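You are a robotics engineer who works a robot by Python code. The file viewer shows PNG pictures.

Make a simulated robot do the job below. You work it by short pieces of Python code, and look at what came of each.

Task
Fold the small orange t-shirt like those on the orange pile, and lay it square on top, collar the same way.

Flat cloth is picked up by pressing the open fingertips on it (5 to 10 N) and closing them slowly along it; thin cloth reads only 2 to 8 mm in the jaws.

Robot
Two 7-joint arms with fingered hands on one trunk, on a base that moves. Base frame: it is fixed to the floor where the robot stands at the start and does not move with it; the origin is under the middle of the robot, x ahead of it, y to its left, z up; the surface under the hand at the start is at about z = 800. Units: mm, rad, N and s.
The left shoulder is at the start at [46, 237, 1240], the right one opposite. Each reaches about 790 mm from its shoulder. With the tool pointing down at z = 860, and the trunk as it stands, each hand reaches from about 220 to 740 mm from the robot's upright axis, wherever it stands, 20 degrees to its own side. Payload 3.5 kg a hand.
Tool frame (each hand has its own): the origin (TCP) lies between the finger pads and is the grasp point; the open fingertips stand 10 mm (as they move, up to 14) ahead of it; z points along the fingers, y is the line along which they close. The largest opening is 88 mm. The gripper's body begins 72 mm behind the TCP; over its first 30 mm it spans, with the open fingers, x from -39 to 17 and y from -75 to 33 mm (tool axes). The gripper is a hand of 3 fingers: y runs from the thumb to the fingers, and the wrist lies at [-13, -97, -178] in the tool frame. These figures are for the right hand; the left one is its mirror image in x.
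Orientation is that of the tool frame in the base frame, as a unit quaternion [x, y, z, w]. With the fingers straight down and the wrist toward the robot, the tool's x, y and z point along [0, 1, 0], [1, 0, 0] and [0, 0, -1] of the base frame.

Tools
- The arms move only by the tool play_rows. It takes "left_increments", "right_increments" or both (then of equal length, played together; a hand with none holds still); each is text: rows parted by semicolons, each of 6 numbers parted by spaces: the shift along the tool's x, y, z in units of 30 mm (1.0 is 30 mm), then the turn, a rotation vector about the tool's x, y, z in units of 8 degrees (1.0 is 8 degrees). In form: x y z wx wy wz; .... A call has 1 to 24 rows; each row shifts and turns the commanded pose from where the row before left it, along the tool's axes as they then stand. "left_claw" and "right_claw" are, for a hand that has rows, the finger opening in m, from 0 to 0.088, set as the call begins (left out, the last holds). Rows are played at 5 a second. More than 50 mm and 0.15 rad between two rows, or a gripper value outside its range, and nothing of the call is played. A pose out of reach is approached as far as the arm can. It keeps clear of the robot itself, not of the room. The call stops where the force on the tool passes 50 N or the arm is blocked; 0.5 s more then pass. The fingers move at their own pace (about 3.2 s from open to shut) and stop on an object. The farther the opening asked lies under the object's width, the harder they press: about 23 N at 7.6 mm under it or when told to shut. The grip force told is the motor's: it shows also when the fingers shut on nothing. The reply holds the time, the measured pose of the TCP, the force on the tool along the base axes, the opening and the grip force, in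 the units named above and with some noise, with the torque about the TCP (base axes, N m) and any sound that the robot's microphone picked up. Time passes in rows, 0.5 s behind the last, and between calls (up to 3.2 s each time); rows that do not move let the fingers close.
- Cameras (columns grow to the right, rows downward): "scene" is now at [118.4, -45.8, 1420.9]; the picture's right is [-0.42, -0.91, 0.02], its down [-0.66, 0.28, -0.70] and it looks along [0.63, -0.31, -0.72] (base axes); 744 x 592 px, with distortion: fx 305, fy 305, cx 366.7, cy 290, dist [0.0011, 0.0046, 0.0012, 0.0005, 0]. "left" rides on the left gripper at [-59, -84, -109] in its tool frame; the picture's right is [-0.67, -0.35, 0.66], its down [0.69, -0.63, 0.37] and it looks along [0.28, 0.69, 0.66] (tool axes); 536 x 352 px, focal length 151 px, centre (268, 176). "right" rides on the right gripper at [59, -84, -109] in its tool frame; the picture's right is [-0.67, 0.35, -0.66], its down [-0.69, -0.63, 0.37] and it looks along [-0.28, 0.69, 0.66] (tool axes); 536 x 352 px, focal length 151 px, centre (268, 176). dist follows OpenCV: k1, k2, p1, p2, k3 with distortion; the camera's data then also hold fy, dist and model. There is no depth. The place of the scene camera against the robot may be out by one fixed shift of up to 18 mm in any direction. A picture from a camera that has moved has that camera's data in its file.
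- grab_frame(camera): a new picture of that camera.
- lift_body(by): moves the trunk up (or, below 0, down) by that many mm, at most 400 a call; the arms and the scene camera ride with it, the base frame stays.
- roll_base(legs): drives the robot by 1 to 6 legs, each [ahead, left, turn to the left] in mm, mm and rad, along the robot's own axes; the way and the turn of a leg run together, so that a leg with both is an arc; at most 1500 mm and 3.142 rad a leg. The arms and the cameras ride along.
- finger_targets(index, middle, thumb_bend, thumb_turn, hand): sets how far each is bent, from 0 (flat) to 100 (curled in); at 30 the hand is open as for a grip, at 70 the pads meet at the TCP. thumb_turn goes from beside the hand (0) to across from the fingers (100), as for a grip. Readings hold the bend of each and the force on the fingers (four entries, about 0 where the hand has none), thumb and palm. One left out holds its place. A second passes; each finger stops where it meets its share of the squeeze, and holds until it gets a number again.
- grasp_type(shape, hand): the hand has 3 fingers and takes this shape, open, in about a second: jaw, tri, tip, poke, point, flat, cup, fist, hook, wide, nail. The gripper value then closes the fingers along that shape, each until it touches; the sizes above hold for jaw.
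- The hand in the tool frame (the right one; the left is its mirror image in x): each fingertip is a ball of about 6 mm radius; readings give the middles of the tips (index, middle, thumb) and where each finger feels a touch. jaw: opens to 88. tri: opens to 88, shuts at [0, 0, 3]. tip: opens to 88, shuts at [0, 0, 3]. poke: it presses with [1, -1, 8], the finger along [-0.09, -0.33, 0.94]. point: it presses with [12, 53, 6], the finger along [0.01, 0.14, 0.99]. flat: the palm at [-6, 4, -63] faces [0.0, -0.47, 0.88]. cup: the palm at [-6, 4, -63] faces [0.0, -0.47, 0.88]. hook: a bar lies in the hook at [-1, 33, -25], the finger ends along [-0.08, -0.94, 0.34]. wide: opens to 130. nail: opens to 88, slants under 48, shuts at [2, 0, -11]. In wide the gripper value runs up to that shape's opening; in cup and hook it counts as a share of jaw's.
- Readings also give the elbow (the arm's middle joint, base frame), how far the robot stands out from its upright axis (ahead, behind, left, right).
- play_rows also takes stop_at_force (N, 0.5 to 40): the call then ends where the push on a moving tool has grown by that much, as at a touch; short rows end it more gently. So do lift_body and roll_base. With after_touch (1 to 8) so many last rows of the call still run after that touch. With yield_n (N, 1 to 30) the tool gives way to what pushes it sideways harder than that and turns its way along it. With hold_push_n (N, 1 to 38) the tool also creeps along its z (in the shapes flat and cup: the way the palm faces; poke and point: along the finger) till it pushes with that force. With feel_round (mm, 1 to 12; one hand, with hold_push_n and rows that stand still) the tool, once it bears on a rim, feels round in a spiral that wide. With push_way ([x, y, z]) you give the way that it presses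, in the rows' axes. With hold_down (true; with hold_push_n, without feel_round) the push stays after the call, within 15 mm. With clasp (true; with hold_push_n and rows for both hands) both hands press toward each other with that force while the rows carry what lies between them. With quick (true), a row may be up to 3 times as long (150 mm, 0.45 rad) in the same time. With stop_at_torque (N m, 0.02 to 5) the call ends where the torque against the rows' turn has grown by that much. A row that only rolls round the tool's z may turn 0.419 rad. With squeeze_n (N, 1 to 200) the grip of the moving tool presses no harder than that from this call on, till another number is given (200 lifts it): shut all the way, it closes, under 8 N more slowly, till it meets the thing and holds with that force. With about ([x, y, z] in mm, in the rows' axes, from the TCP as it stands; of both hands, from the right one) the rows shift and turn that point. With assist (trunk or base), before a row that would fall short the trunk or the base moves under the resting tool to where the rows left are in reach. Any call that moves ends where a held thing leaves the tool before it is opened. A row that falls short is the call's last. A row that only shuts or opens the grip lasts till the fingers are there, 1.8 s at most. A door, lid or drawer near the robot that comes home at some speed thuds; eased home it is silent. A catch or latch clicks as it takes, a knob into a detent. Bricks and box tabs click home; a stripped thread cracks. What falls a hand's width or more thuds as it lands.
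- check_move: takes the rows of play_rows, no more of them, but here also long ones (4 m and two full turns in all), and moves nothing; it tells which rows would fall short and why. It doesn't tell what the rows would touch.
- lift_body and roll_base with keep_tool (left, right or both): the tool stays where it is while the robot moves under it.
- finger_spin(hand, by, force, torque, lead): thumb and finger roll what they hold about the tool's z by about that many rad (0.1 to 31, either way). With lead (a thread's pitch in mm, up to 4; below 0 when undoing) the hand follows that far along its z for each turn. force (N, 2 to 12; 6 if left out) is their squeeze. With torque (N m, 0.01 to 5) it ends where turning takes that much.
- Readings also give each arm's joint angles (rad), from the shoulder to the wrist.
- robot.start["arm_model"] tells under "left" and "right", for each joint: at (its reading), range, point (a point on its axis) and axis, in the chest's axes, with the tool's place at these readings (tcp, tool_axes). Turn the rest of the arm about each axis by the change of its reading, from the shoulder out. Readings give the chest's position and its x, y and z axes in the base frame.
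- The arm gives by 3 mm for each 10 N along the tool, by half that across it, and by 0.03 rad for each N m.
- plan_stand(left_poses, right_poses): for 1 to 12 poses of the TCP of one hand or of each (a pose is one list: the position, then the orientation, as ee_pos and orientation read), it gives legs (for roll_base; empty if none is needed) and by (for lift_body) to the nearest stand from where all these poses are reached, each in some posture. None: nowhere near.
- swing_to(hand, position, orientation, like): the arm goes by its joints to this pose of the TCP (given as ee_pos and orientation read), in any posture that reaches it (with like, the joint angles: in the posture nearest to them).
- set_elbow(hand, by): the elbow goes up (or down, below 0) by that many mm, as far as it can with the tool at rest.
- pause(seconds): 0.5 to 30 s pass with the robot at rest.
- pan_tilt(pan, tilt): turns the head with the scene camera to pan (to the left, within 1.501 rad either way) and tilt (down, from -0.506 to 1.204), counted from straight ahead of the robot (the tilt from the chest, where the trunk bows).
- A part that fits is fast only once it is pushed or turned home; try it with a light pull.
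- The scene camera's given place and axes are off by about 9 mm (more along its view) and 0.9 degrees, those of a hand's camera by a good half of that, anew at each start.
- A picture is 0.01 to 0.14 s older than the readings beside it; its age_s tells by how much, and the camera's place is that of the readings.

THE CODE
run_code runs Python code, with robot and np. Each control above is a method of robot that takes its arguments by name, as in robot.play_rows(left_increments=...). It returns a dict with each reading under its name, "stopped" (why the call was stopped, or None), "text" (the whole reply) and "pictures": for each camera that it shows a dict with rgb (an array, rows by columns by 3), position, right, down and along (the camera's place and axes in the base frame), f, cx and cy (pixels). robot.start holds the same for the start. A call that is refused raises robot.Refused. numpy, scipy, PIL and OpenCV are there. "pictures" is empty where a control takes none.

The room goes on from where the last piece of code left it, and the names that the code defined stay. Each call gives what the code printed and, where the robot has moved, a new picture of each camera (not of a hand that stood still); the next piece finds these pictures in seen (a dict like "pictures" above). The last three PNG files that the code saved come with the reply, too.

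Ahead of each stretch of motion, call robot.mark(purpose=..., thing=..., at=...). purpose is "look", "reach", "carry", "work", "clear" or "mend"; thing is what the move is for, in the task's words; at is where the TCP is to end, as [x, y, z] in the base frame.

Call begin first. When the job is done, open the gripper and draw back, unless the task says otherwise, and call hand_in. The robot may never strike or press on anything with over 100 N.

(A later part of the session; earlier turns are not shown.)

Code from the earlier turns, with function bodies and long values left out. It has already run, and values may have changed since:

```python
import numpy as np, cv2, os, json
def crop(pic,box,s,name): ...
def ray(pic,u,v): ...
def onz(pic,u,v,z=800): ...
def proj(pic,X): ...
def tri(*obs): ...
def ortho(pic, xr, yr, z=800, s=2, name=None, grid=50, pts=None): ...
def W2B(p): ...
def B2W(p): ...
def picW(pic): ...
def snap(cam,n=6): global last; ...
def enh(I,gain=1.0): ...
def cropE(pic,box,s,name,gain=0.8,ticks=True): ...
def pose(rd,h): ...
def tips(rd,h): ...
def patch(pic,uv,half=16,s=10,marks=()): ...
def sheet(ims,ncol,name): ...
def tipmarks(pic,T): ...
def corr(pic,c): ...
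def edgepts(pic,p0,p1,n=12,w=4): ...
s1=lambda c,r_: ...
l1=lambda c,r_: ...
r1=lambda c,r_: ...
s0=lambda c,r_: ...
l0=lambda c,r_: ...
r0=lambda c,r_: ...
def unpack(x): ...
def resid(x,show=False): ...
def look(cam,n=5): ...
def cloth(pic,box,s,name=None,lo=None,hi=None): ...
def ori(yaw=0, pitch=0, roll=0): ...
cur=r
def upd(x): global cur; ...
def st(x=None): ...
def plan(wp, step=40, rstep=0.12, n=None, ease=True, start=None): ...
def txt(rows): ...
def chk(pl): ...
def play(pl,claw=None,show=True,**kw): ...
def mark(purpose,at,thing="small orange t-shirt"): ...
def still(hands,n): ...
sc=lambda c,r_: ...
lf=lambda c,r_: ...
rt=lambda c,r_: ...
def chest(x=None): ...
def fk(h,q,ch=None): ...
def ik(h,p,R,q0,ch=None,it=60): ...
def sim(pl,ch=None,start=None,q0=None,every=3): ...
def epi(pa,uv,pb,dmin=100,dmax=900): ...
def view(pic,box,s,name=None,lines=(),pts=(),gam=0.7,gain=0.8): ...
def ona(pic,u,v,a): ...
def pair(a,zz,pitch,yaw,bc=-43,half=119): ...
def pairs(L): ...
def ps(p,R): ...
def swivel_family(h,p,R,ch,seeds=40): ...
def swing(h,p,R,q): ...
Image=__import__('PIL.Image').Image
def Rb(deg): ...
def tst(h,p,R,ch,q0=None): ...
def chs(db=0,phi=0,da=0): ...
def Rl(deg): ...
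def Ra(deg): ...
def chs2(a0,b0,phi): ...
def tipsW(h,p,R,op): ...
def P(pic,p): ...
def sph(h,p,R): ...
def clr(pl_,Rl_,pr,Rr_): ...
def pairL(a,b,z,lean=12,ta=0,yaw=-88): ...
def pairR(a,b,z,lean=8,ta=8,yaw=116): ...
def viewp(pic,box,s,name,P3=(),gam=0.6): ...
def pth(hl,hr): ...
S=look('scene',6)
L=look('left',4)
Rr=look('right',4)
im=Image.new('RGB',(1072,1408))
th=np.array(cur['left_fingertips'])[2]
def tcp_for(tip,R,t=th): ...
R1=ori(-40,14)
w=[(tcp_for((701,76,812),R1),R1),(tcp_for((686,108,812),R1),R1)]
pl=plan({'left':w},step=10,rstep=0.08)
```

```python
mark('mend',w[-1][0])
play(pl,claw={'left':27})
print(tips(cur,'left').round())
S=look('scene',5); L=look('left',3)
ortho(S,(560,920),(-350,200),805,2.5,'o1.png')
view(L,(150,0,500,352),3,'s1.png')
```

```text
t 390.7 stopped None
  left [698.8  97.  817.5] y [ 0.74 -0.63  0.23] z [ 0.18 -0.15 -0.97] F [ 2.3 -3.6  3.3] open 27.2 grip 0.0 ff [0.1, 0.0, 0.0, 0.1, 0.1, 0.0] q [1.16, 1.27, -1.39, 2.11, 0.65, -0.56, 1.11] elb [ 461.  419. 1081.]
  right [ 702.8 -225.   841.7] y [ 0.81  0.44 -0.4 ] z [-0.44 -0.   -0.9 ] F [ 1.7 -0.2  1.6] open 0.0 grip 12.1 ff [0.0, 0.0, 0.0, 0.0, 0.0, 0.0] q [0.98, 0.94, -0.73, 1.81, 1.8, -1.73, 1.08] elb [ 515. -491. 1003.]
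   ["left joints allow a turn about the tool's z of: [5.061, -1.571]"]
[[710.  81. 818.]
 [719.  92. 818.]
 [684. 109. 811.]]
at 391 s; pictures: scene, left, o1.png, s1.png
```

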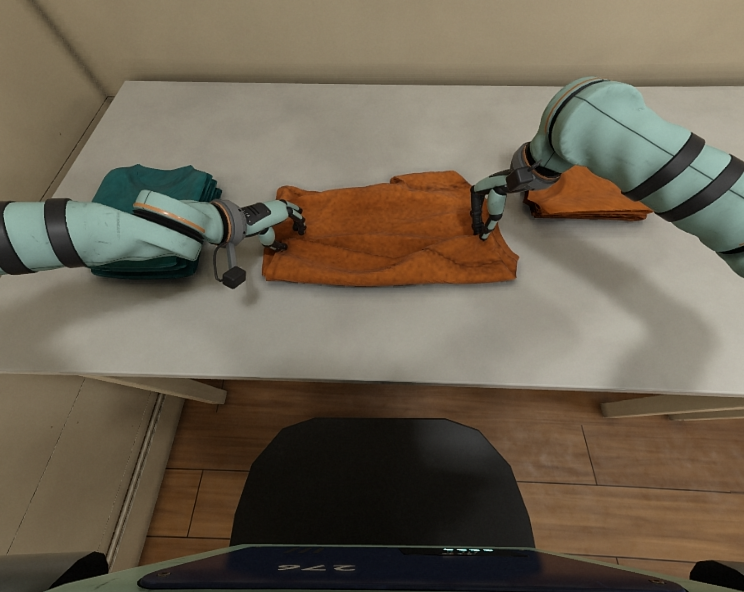

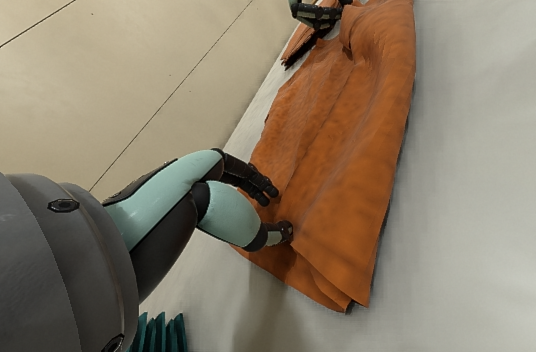

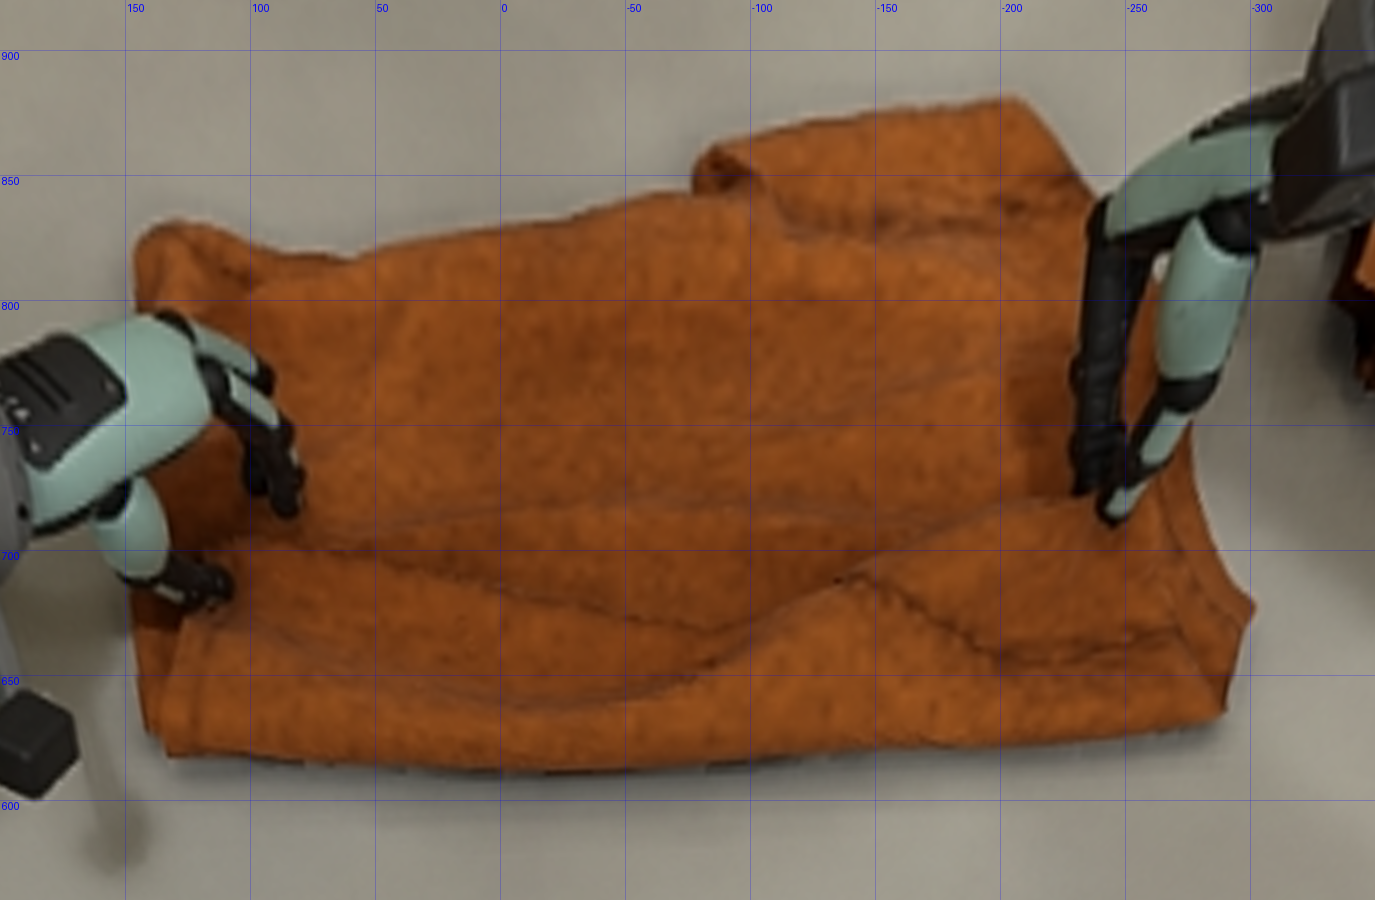

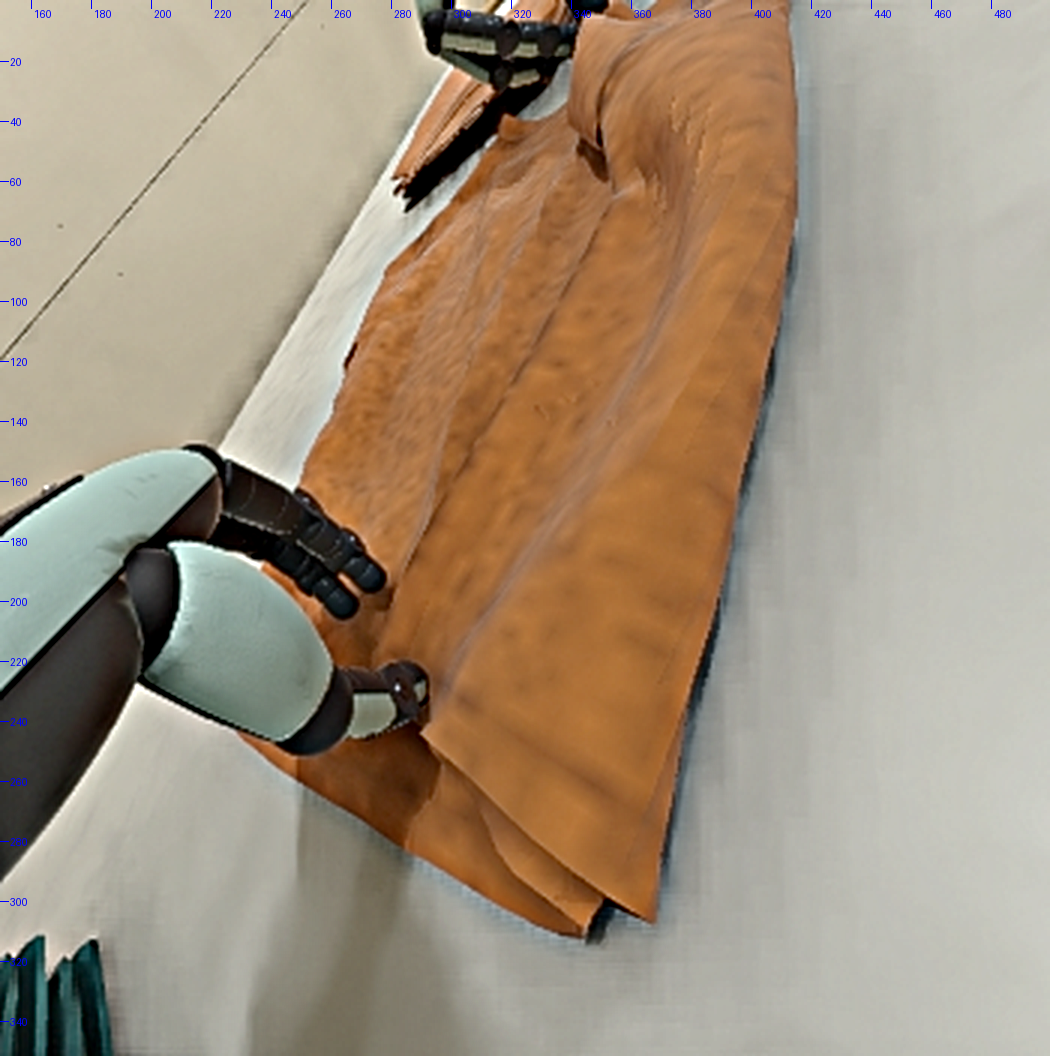

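```python
mark('clear',(712,-222,890))
play(still(['right'],5),claw={'right':36},show=False)
pl=plan({'right':[((706,-224,862),Rb(20)@ori(26)),((716,-220,892),Rb(10)@ori(22))],
         'left':[((701,97,838),ori(-38,11)),((722,102,872),ori(-30,6))]},step=14)
play(pl)
S=look('scene',5); Rr=look('right',3); L=look('left',3)
ortho(S,(560,920),(-350,200),805,2.5,'o1.png')
im=Image.new('RGB',(1072,1408)); im.paste(view(L,(0,0,536,352),2),(0,0)); im.paste(view(Rr,(0,0,536,352),2),(0,704)); im.save('h1.png')
```

```text
t 394.7 stopped None
  left [721.5 102.3 871.2] y [ 0.86 -0.5   0.11] z [ 0.09 -0.06 -0.99] F [-0.7 -0.5  1.1] open 25.5 grip 0.0 ff [0.1, 0.1, 0.1, 0.0, 0.0, 0.1] q [1.42, 1.28, -1.44, 2.11, 1.03, -0.83, 1.2] elb [ 483.  406. 1128.]
  right [ 715.7 -219.9  892.3] y [ 0.91  0.37 -0.16] z [-0.18 -0.   -0.98] F [0.4 0.7 0.2] open 35.0 grip 0.0 ff [0.1, 0.0, 0.0, 0.0, 0.0, 0.1] q [1.0, 1.01, -0.69, 2.03, 1.58, -1.7, 1.25] elb [ 510. -505. 1021.]
   ["left joints allow a turn about the tool's z of: [0.175, -1.222]", "right joints allow a turn about the tool's z of: [1.222, -1.92]"]
at 395 s; pictures: scene, right, left, o1.png, h1.png
```

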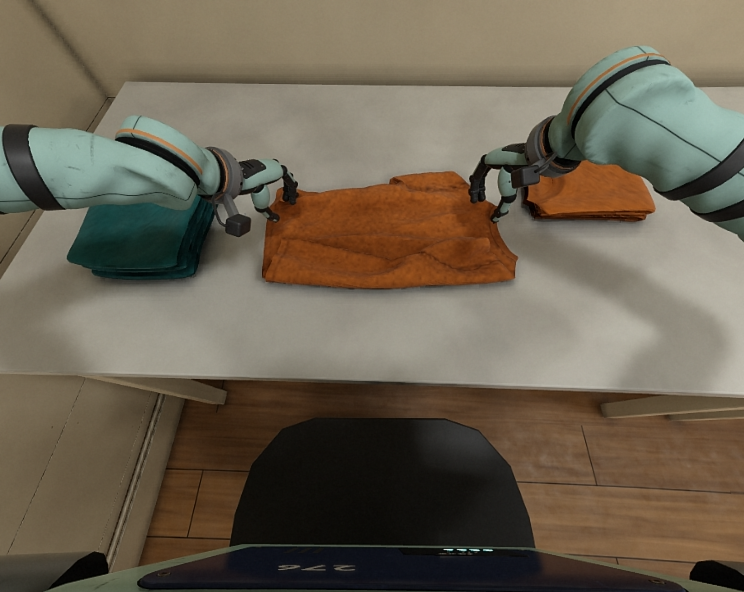

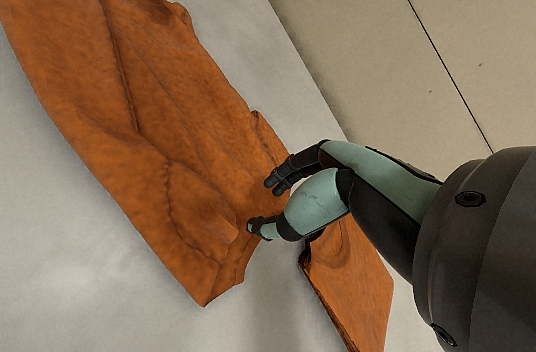

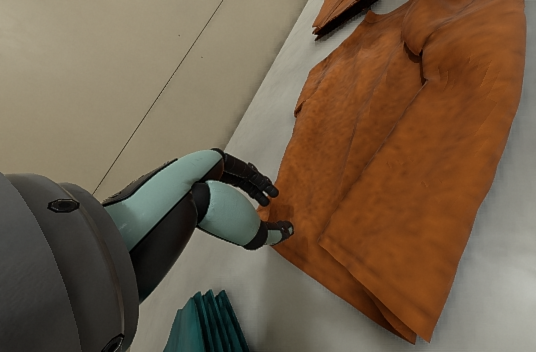

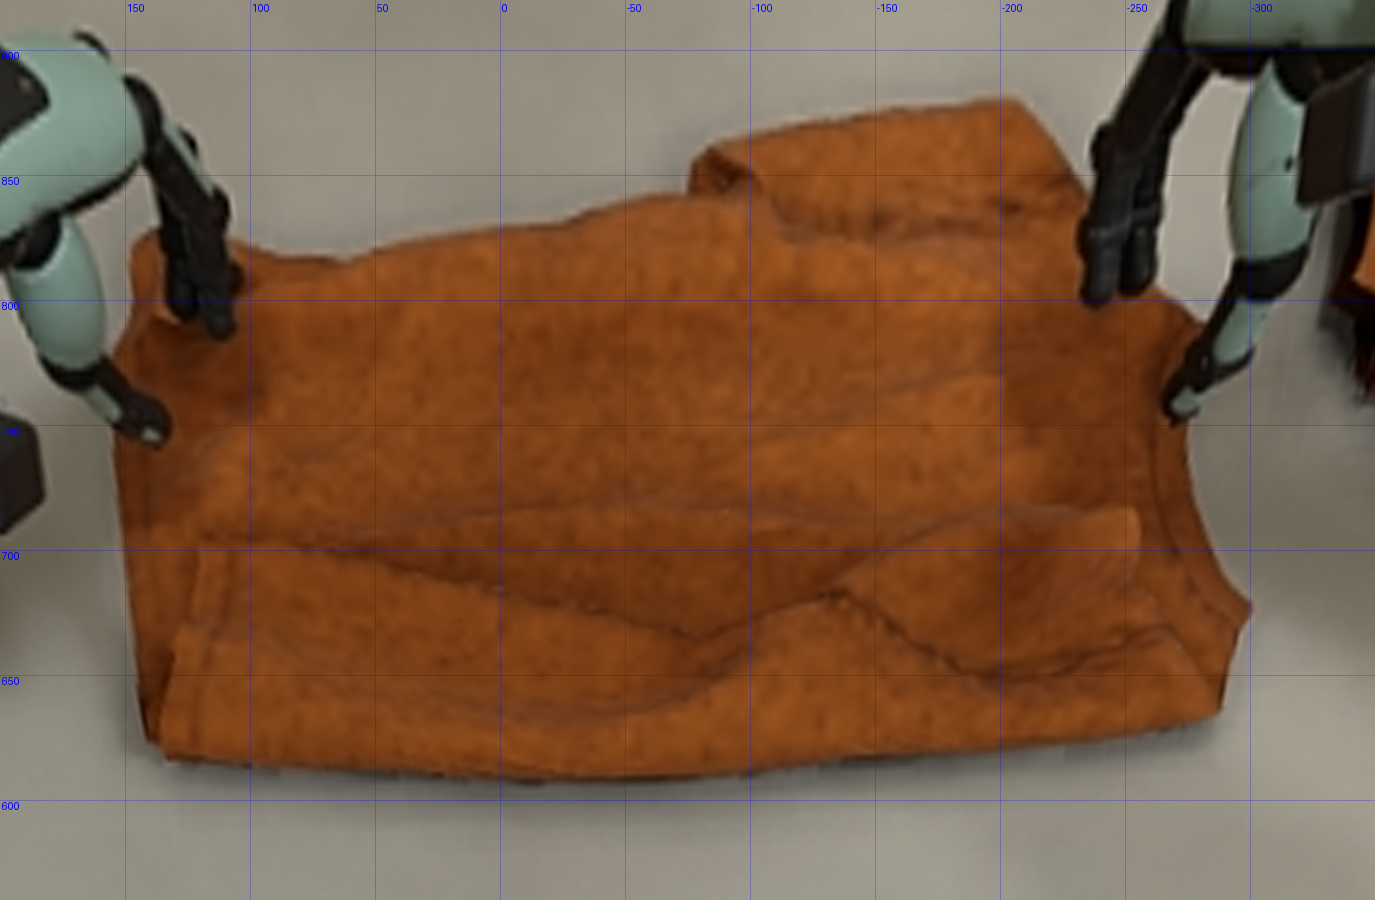

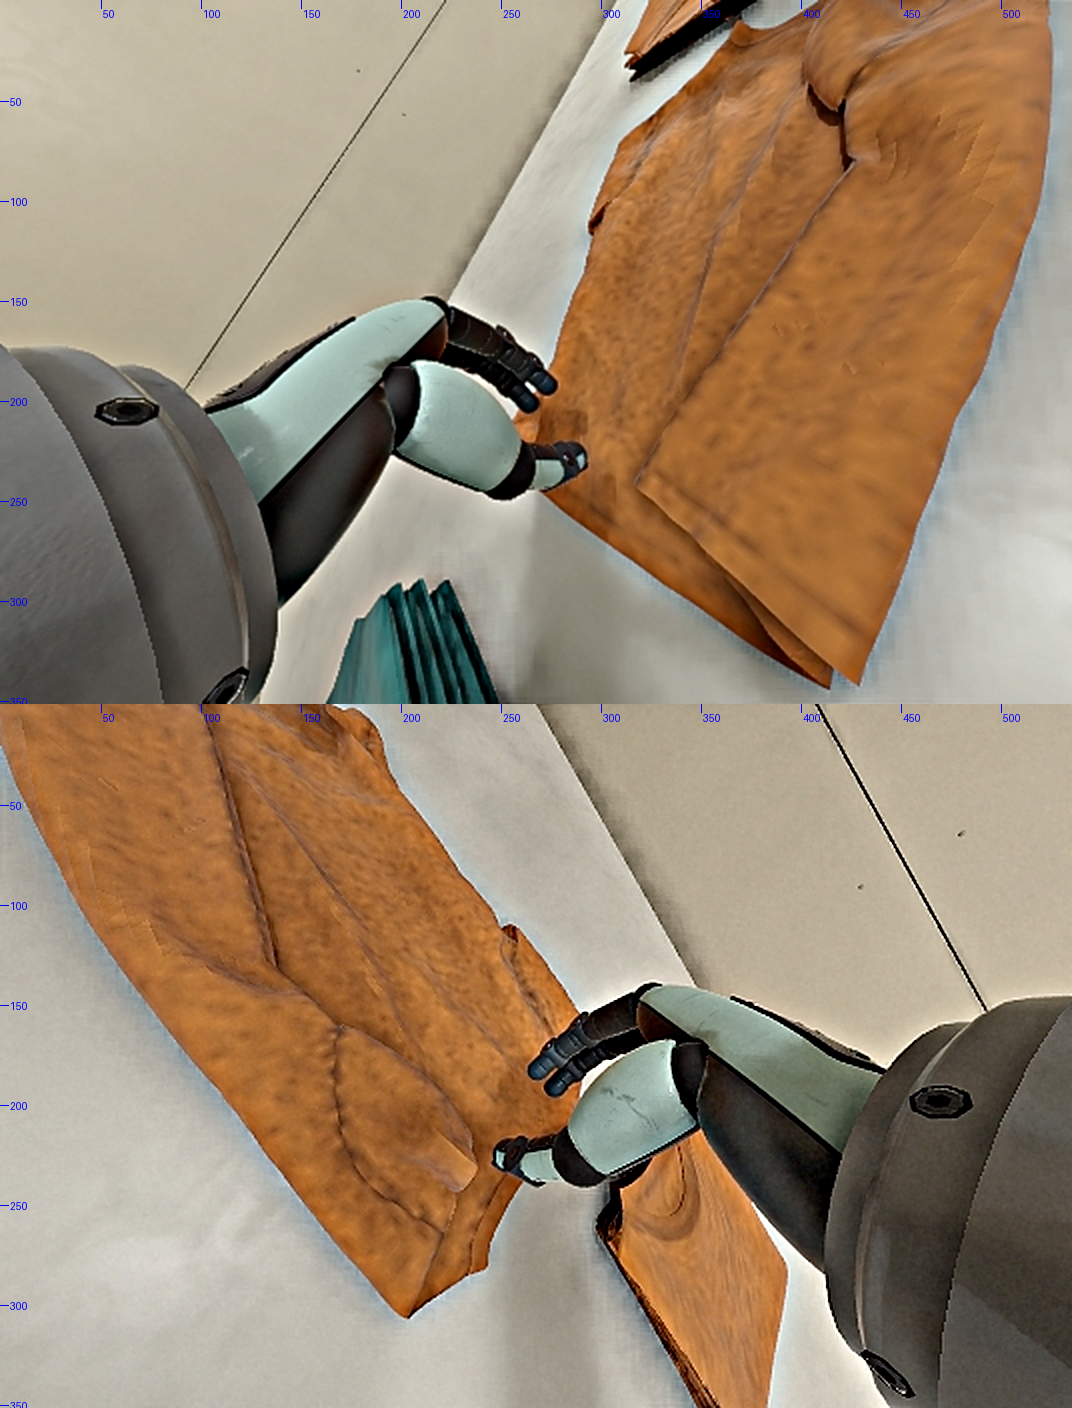

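```python
pl=plan({'right':[((862,-178,872),ori(10))],'left':[((822,118,866),ori(-8))]},step=30)
r=chk(pl)
if 'every row is in reach' in r['text']:
    mark('reach',(822,118,818))
    play(pl,claw={'left':32,'right':32})
    S=look('scene',5); Rr=look('right',4); L=look('left',4)
    ortho(S,(560,920),(-350,200),805,2.5,'o1.png')
    a=ortho(L,(700,920),(-130,180),808,3.2,grid=25); b=ortho(Rr,(700,920),(-330,-20),808,3.2,grid=25)
    im=Image.new('RGB',(a.width,a.height*2)); im.paste(a,(0,0)); im.paste(b,(0,a.height)); im.save('o2.png')
    im=Image.new('RGB',(1072,1408)); im.paste(view(L,(0,0,536,352),2),(0,0)); im.paste(view(Rr,(0,0,536,352),2),(0,704)); im.save('h1.png')
```

```text
7 rows: every row is in reach
left fingertips at the last pose, as now bent (base frame): [[846.0, -40.0, 862.0], [851.0, -26.0, 864.0], [811.0, -23.0, 863.0]]
right fingertips at the last pose, as now bent (base frame): [[842.0, -323.0, 868.0], [842.0, -337.0, 869.0], [793.0, -327.0, 869.0]]
t 396.6 stopped None
  left [822.  118.7 866.3] y [ 0.99 -0.14  0.  ] z [ 0. -0. -1.] F [-2.1 -0.6 -0.9] open 29.9 grip 0.0 ff [0.0, 0.0, 0.0, 0.0, 0.0, 0.0] q [1.52, 1.03, -1.45, 1.68, 1.27, -1.06, 1.36] elb [ 536.  351. 1121.]
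  right [ 862.3 -177.4  872.7] y [0.98 0.17 0.  ] z [ 0.  0. -1.] F [1.3 0.  1.1] open 32.0 grip 0.0 ff [0.0, 0.0, 0.0, 0.0, 0.1, 0.0] q [1.17, 0.67, -0.77, 1.48, 1.16, -1.53, 1.18] elb [ 567. -410. 1004.]
   ["left joints allow a turn about the tool's z of: [1.92, -1.92]", "right joints allow a turn about the tool's z of: [1.745, -1.571]"]
at 397 s; pictures: scene, right, left, o1.png, o2.png, h1.png
```

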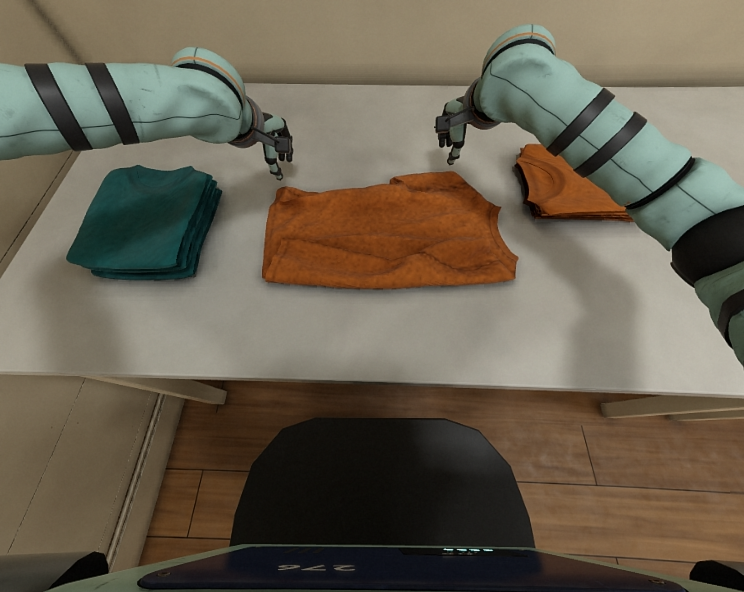

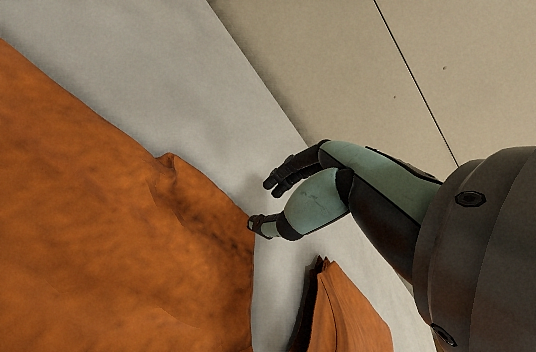

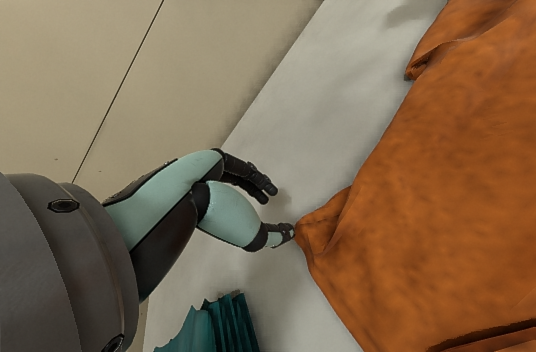

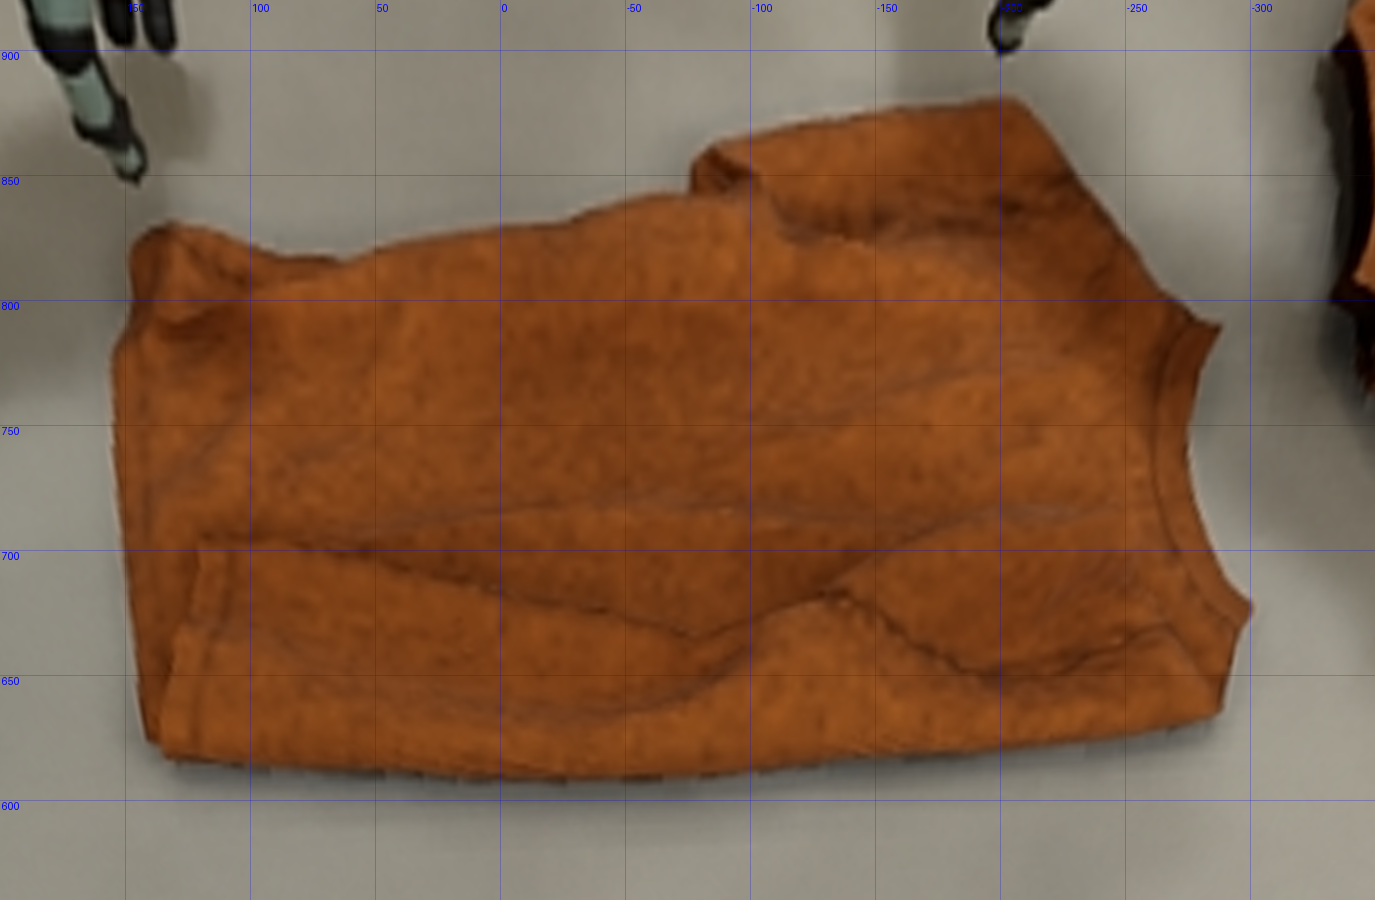

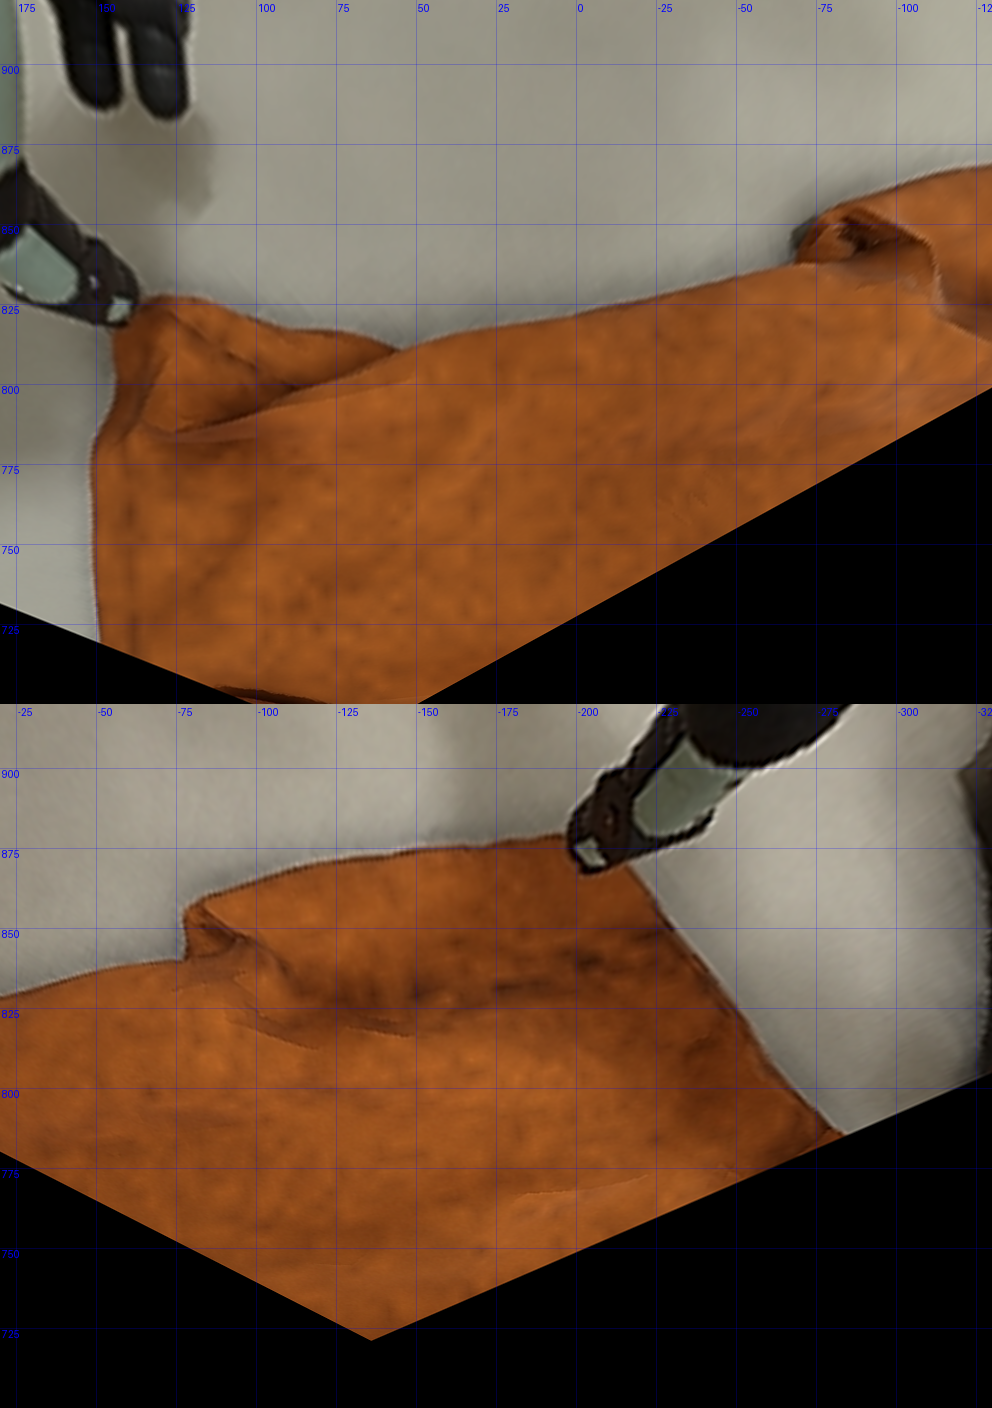

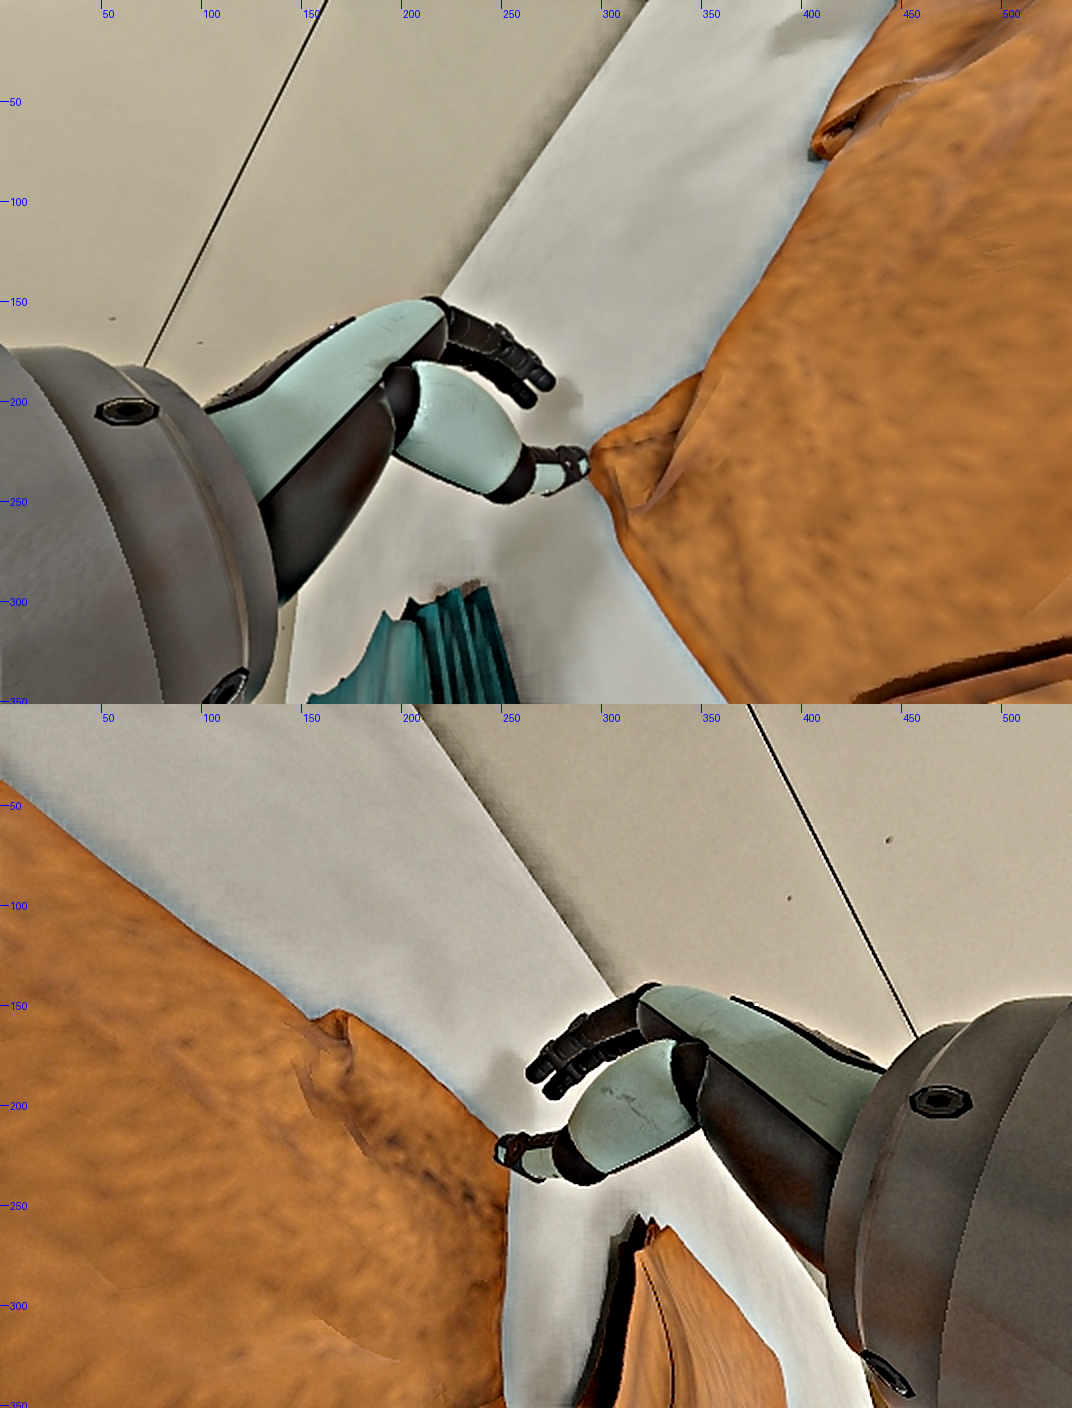

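```python
view(L,(280,160,380,290),9,'s1.png')
view(L,(380,0,500,100),9,'s2.png')
view(S,(255,160,525,300),5,'s3.png')
```

```text
at 397 s; pictures: s1.png, s2.png, s3.png
```

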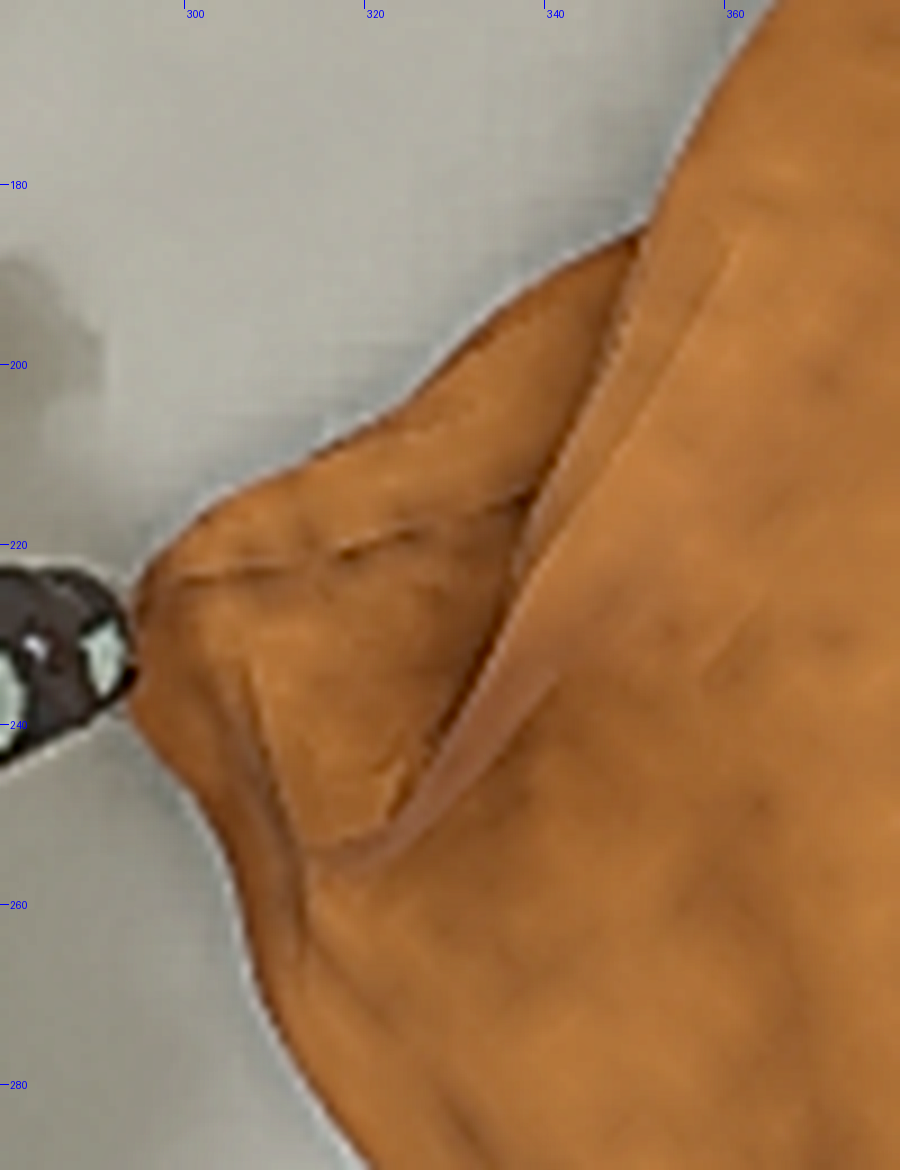

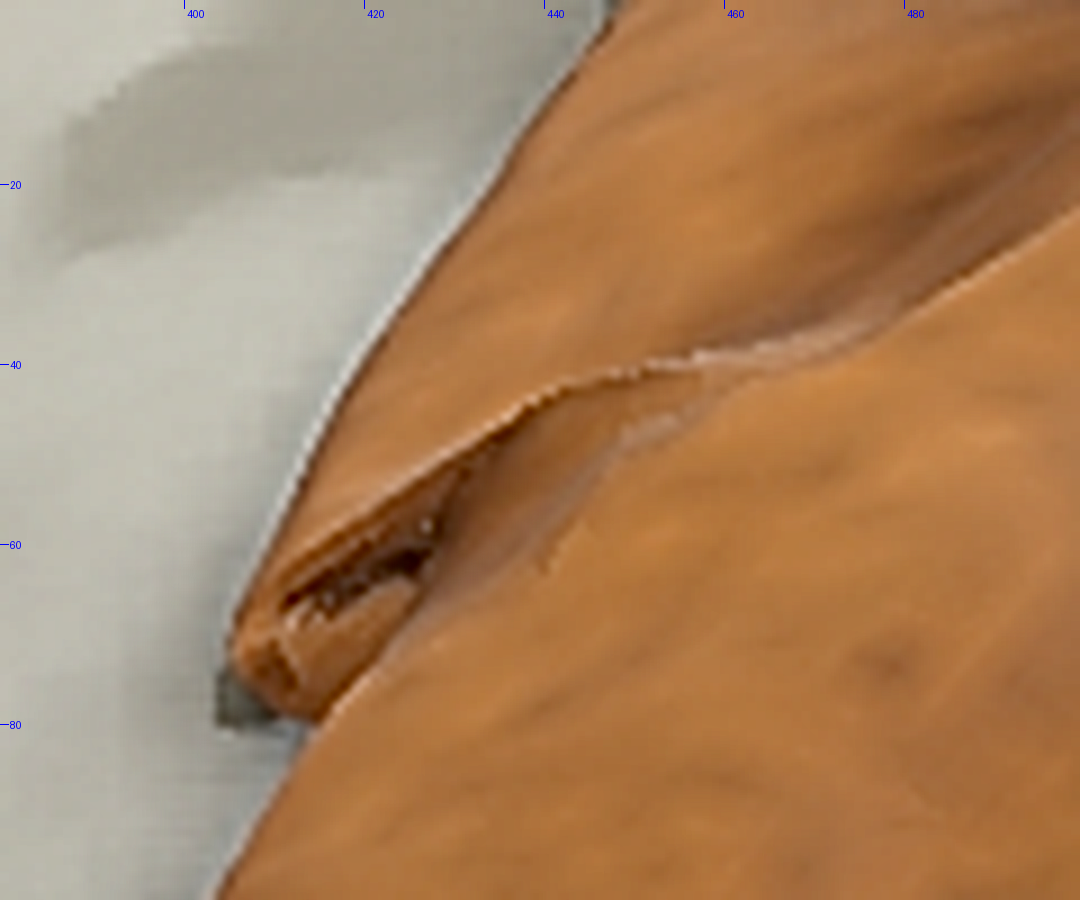

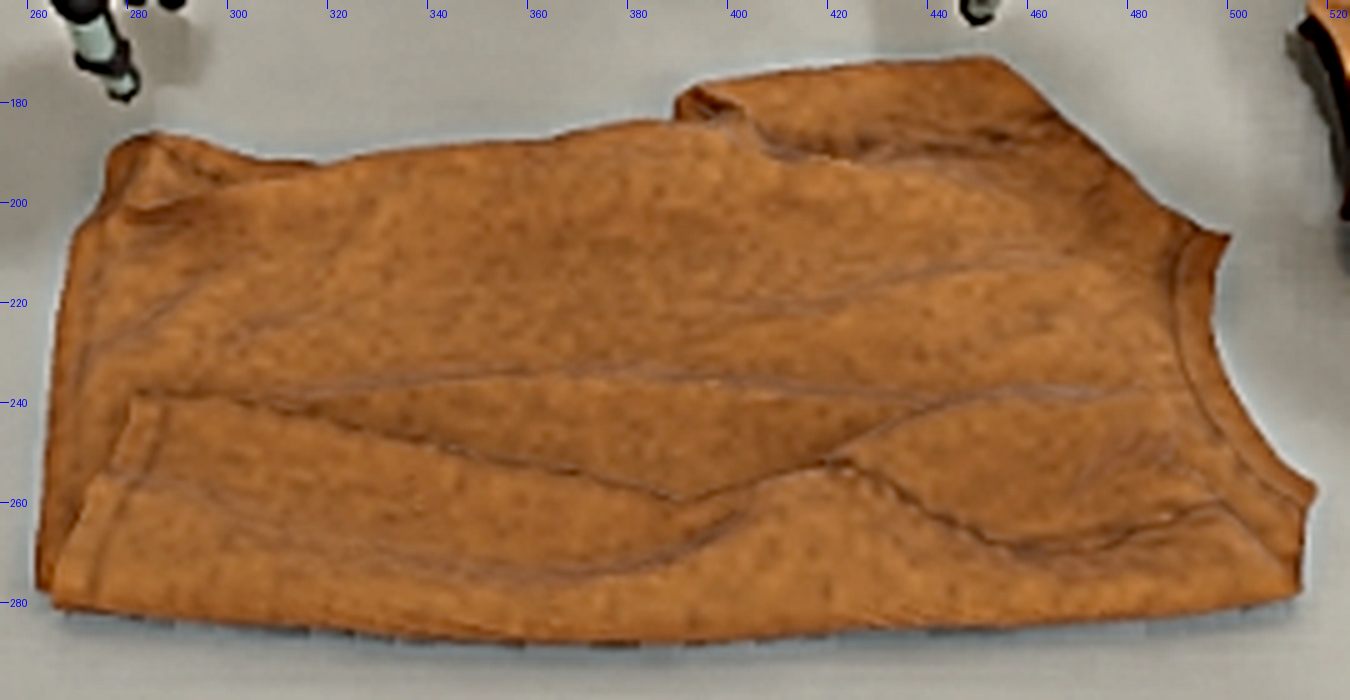

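```python
pl=plan({'right':[((872,-180,842),ori(6)),((873,-180,821),ori(6))],'left':[((820,116,840),ori(-10)),((820,116,820),ori(-10))]},step=14)
r=chk(pl)
if 'every row is in reach' in r['text']:
    mark('reach',(820,116,812))
    play(pl,show=False)
    play(still(['left','right'],8),hold_push_n=6)
    print(tips(cur,'left').round(),tips(cur,'right').round())
    Rr=look('right',3); L=look('left',3)
    im=Image.new('RGB',(1400,900)); im.paste(view(L,(230,140,370,320),5),(0,0)); im.paste(view(Rr,(170,140,310,320),5),(700,0)); im.save('h1.png')
```

```text
5 rows: every row is in reach
left fingertips at the last pose, as now bent (base frame): [[846.0, -43.0, 816.0], [851.0, -29.0, 817.0], [806.0, -23.0, 817.0]]
right fingertips at the last pose, as now bent (base frame): [[850.0, -328.0, 817.0], [849.0, -342.0, 817.0], [805.0, -330.0, 818.0]]
t 400.0 stopped None
  left [819.6 116.1 810.3] y [ 0.98 -0.18 -0.  ] z [-0.  0. -1.] F [-1.2 -0.2  6.4] open 31.3 grip 0.2 ff [0.1, 0.0, 0.1, 0.0, 0.1, 0.0] q [1.44, 0.97, -1.49, 1.61, 1.15, -0.96, 1.33] elb [ 541.  342. 1090.]
  right [ 872.4 -179.7  812.9] y [ 0.99  0.11 -0.  ] z [-0.  0. -1.] F [2.4 0.9 6.3] open 32.0 grip 0.0 ff [0.1, 0.0, 0.0, 0.0, 0.0, 0.0] q [1.12, 0.6, -0.81, 1.35, 1.01, -1.4, 1.17] elb [ 561. -395.  980.]
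   ["left joints allow a turn about the tool's z of: [0.349, -1.571]", "right joints allow a turn about the tool's z of: [1.396, -1.396]"]
[[839. 108. 806.]
 [842. 122. 807.]
 [797. 121. 808.]] [[ 894. -172.  810.]
 [ 895. -186.  810.]
 [ 850. -182.  810.]]
at 400 s; pictures: scene, right, left, h1.png
```

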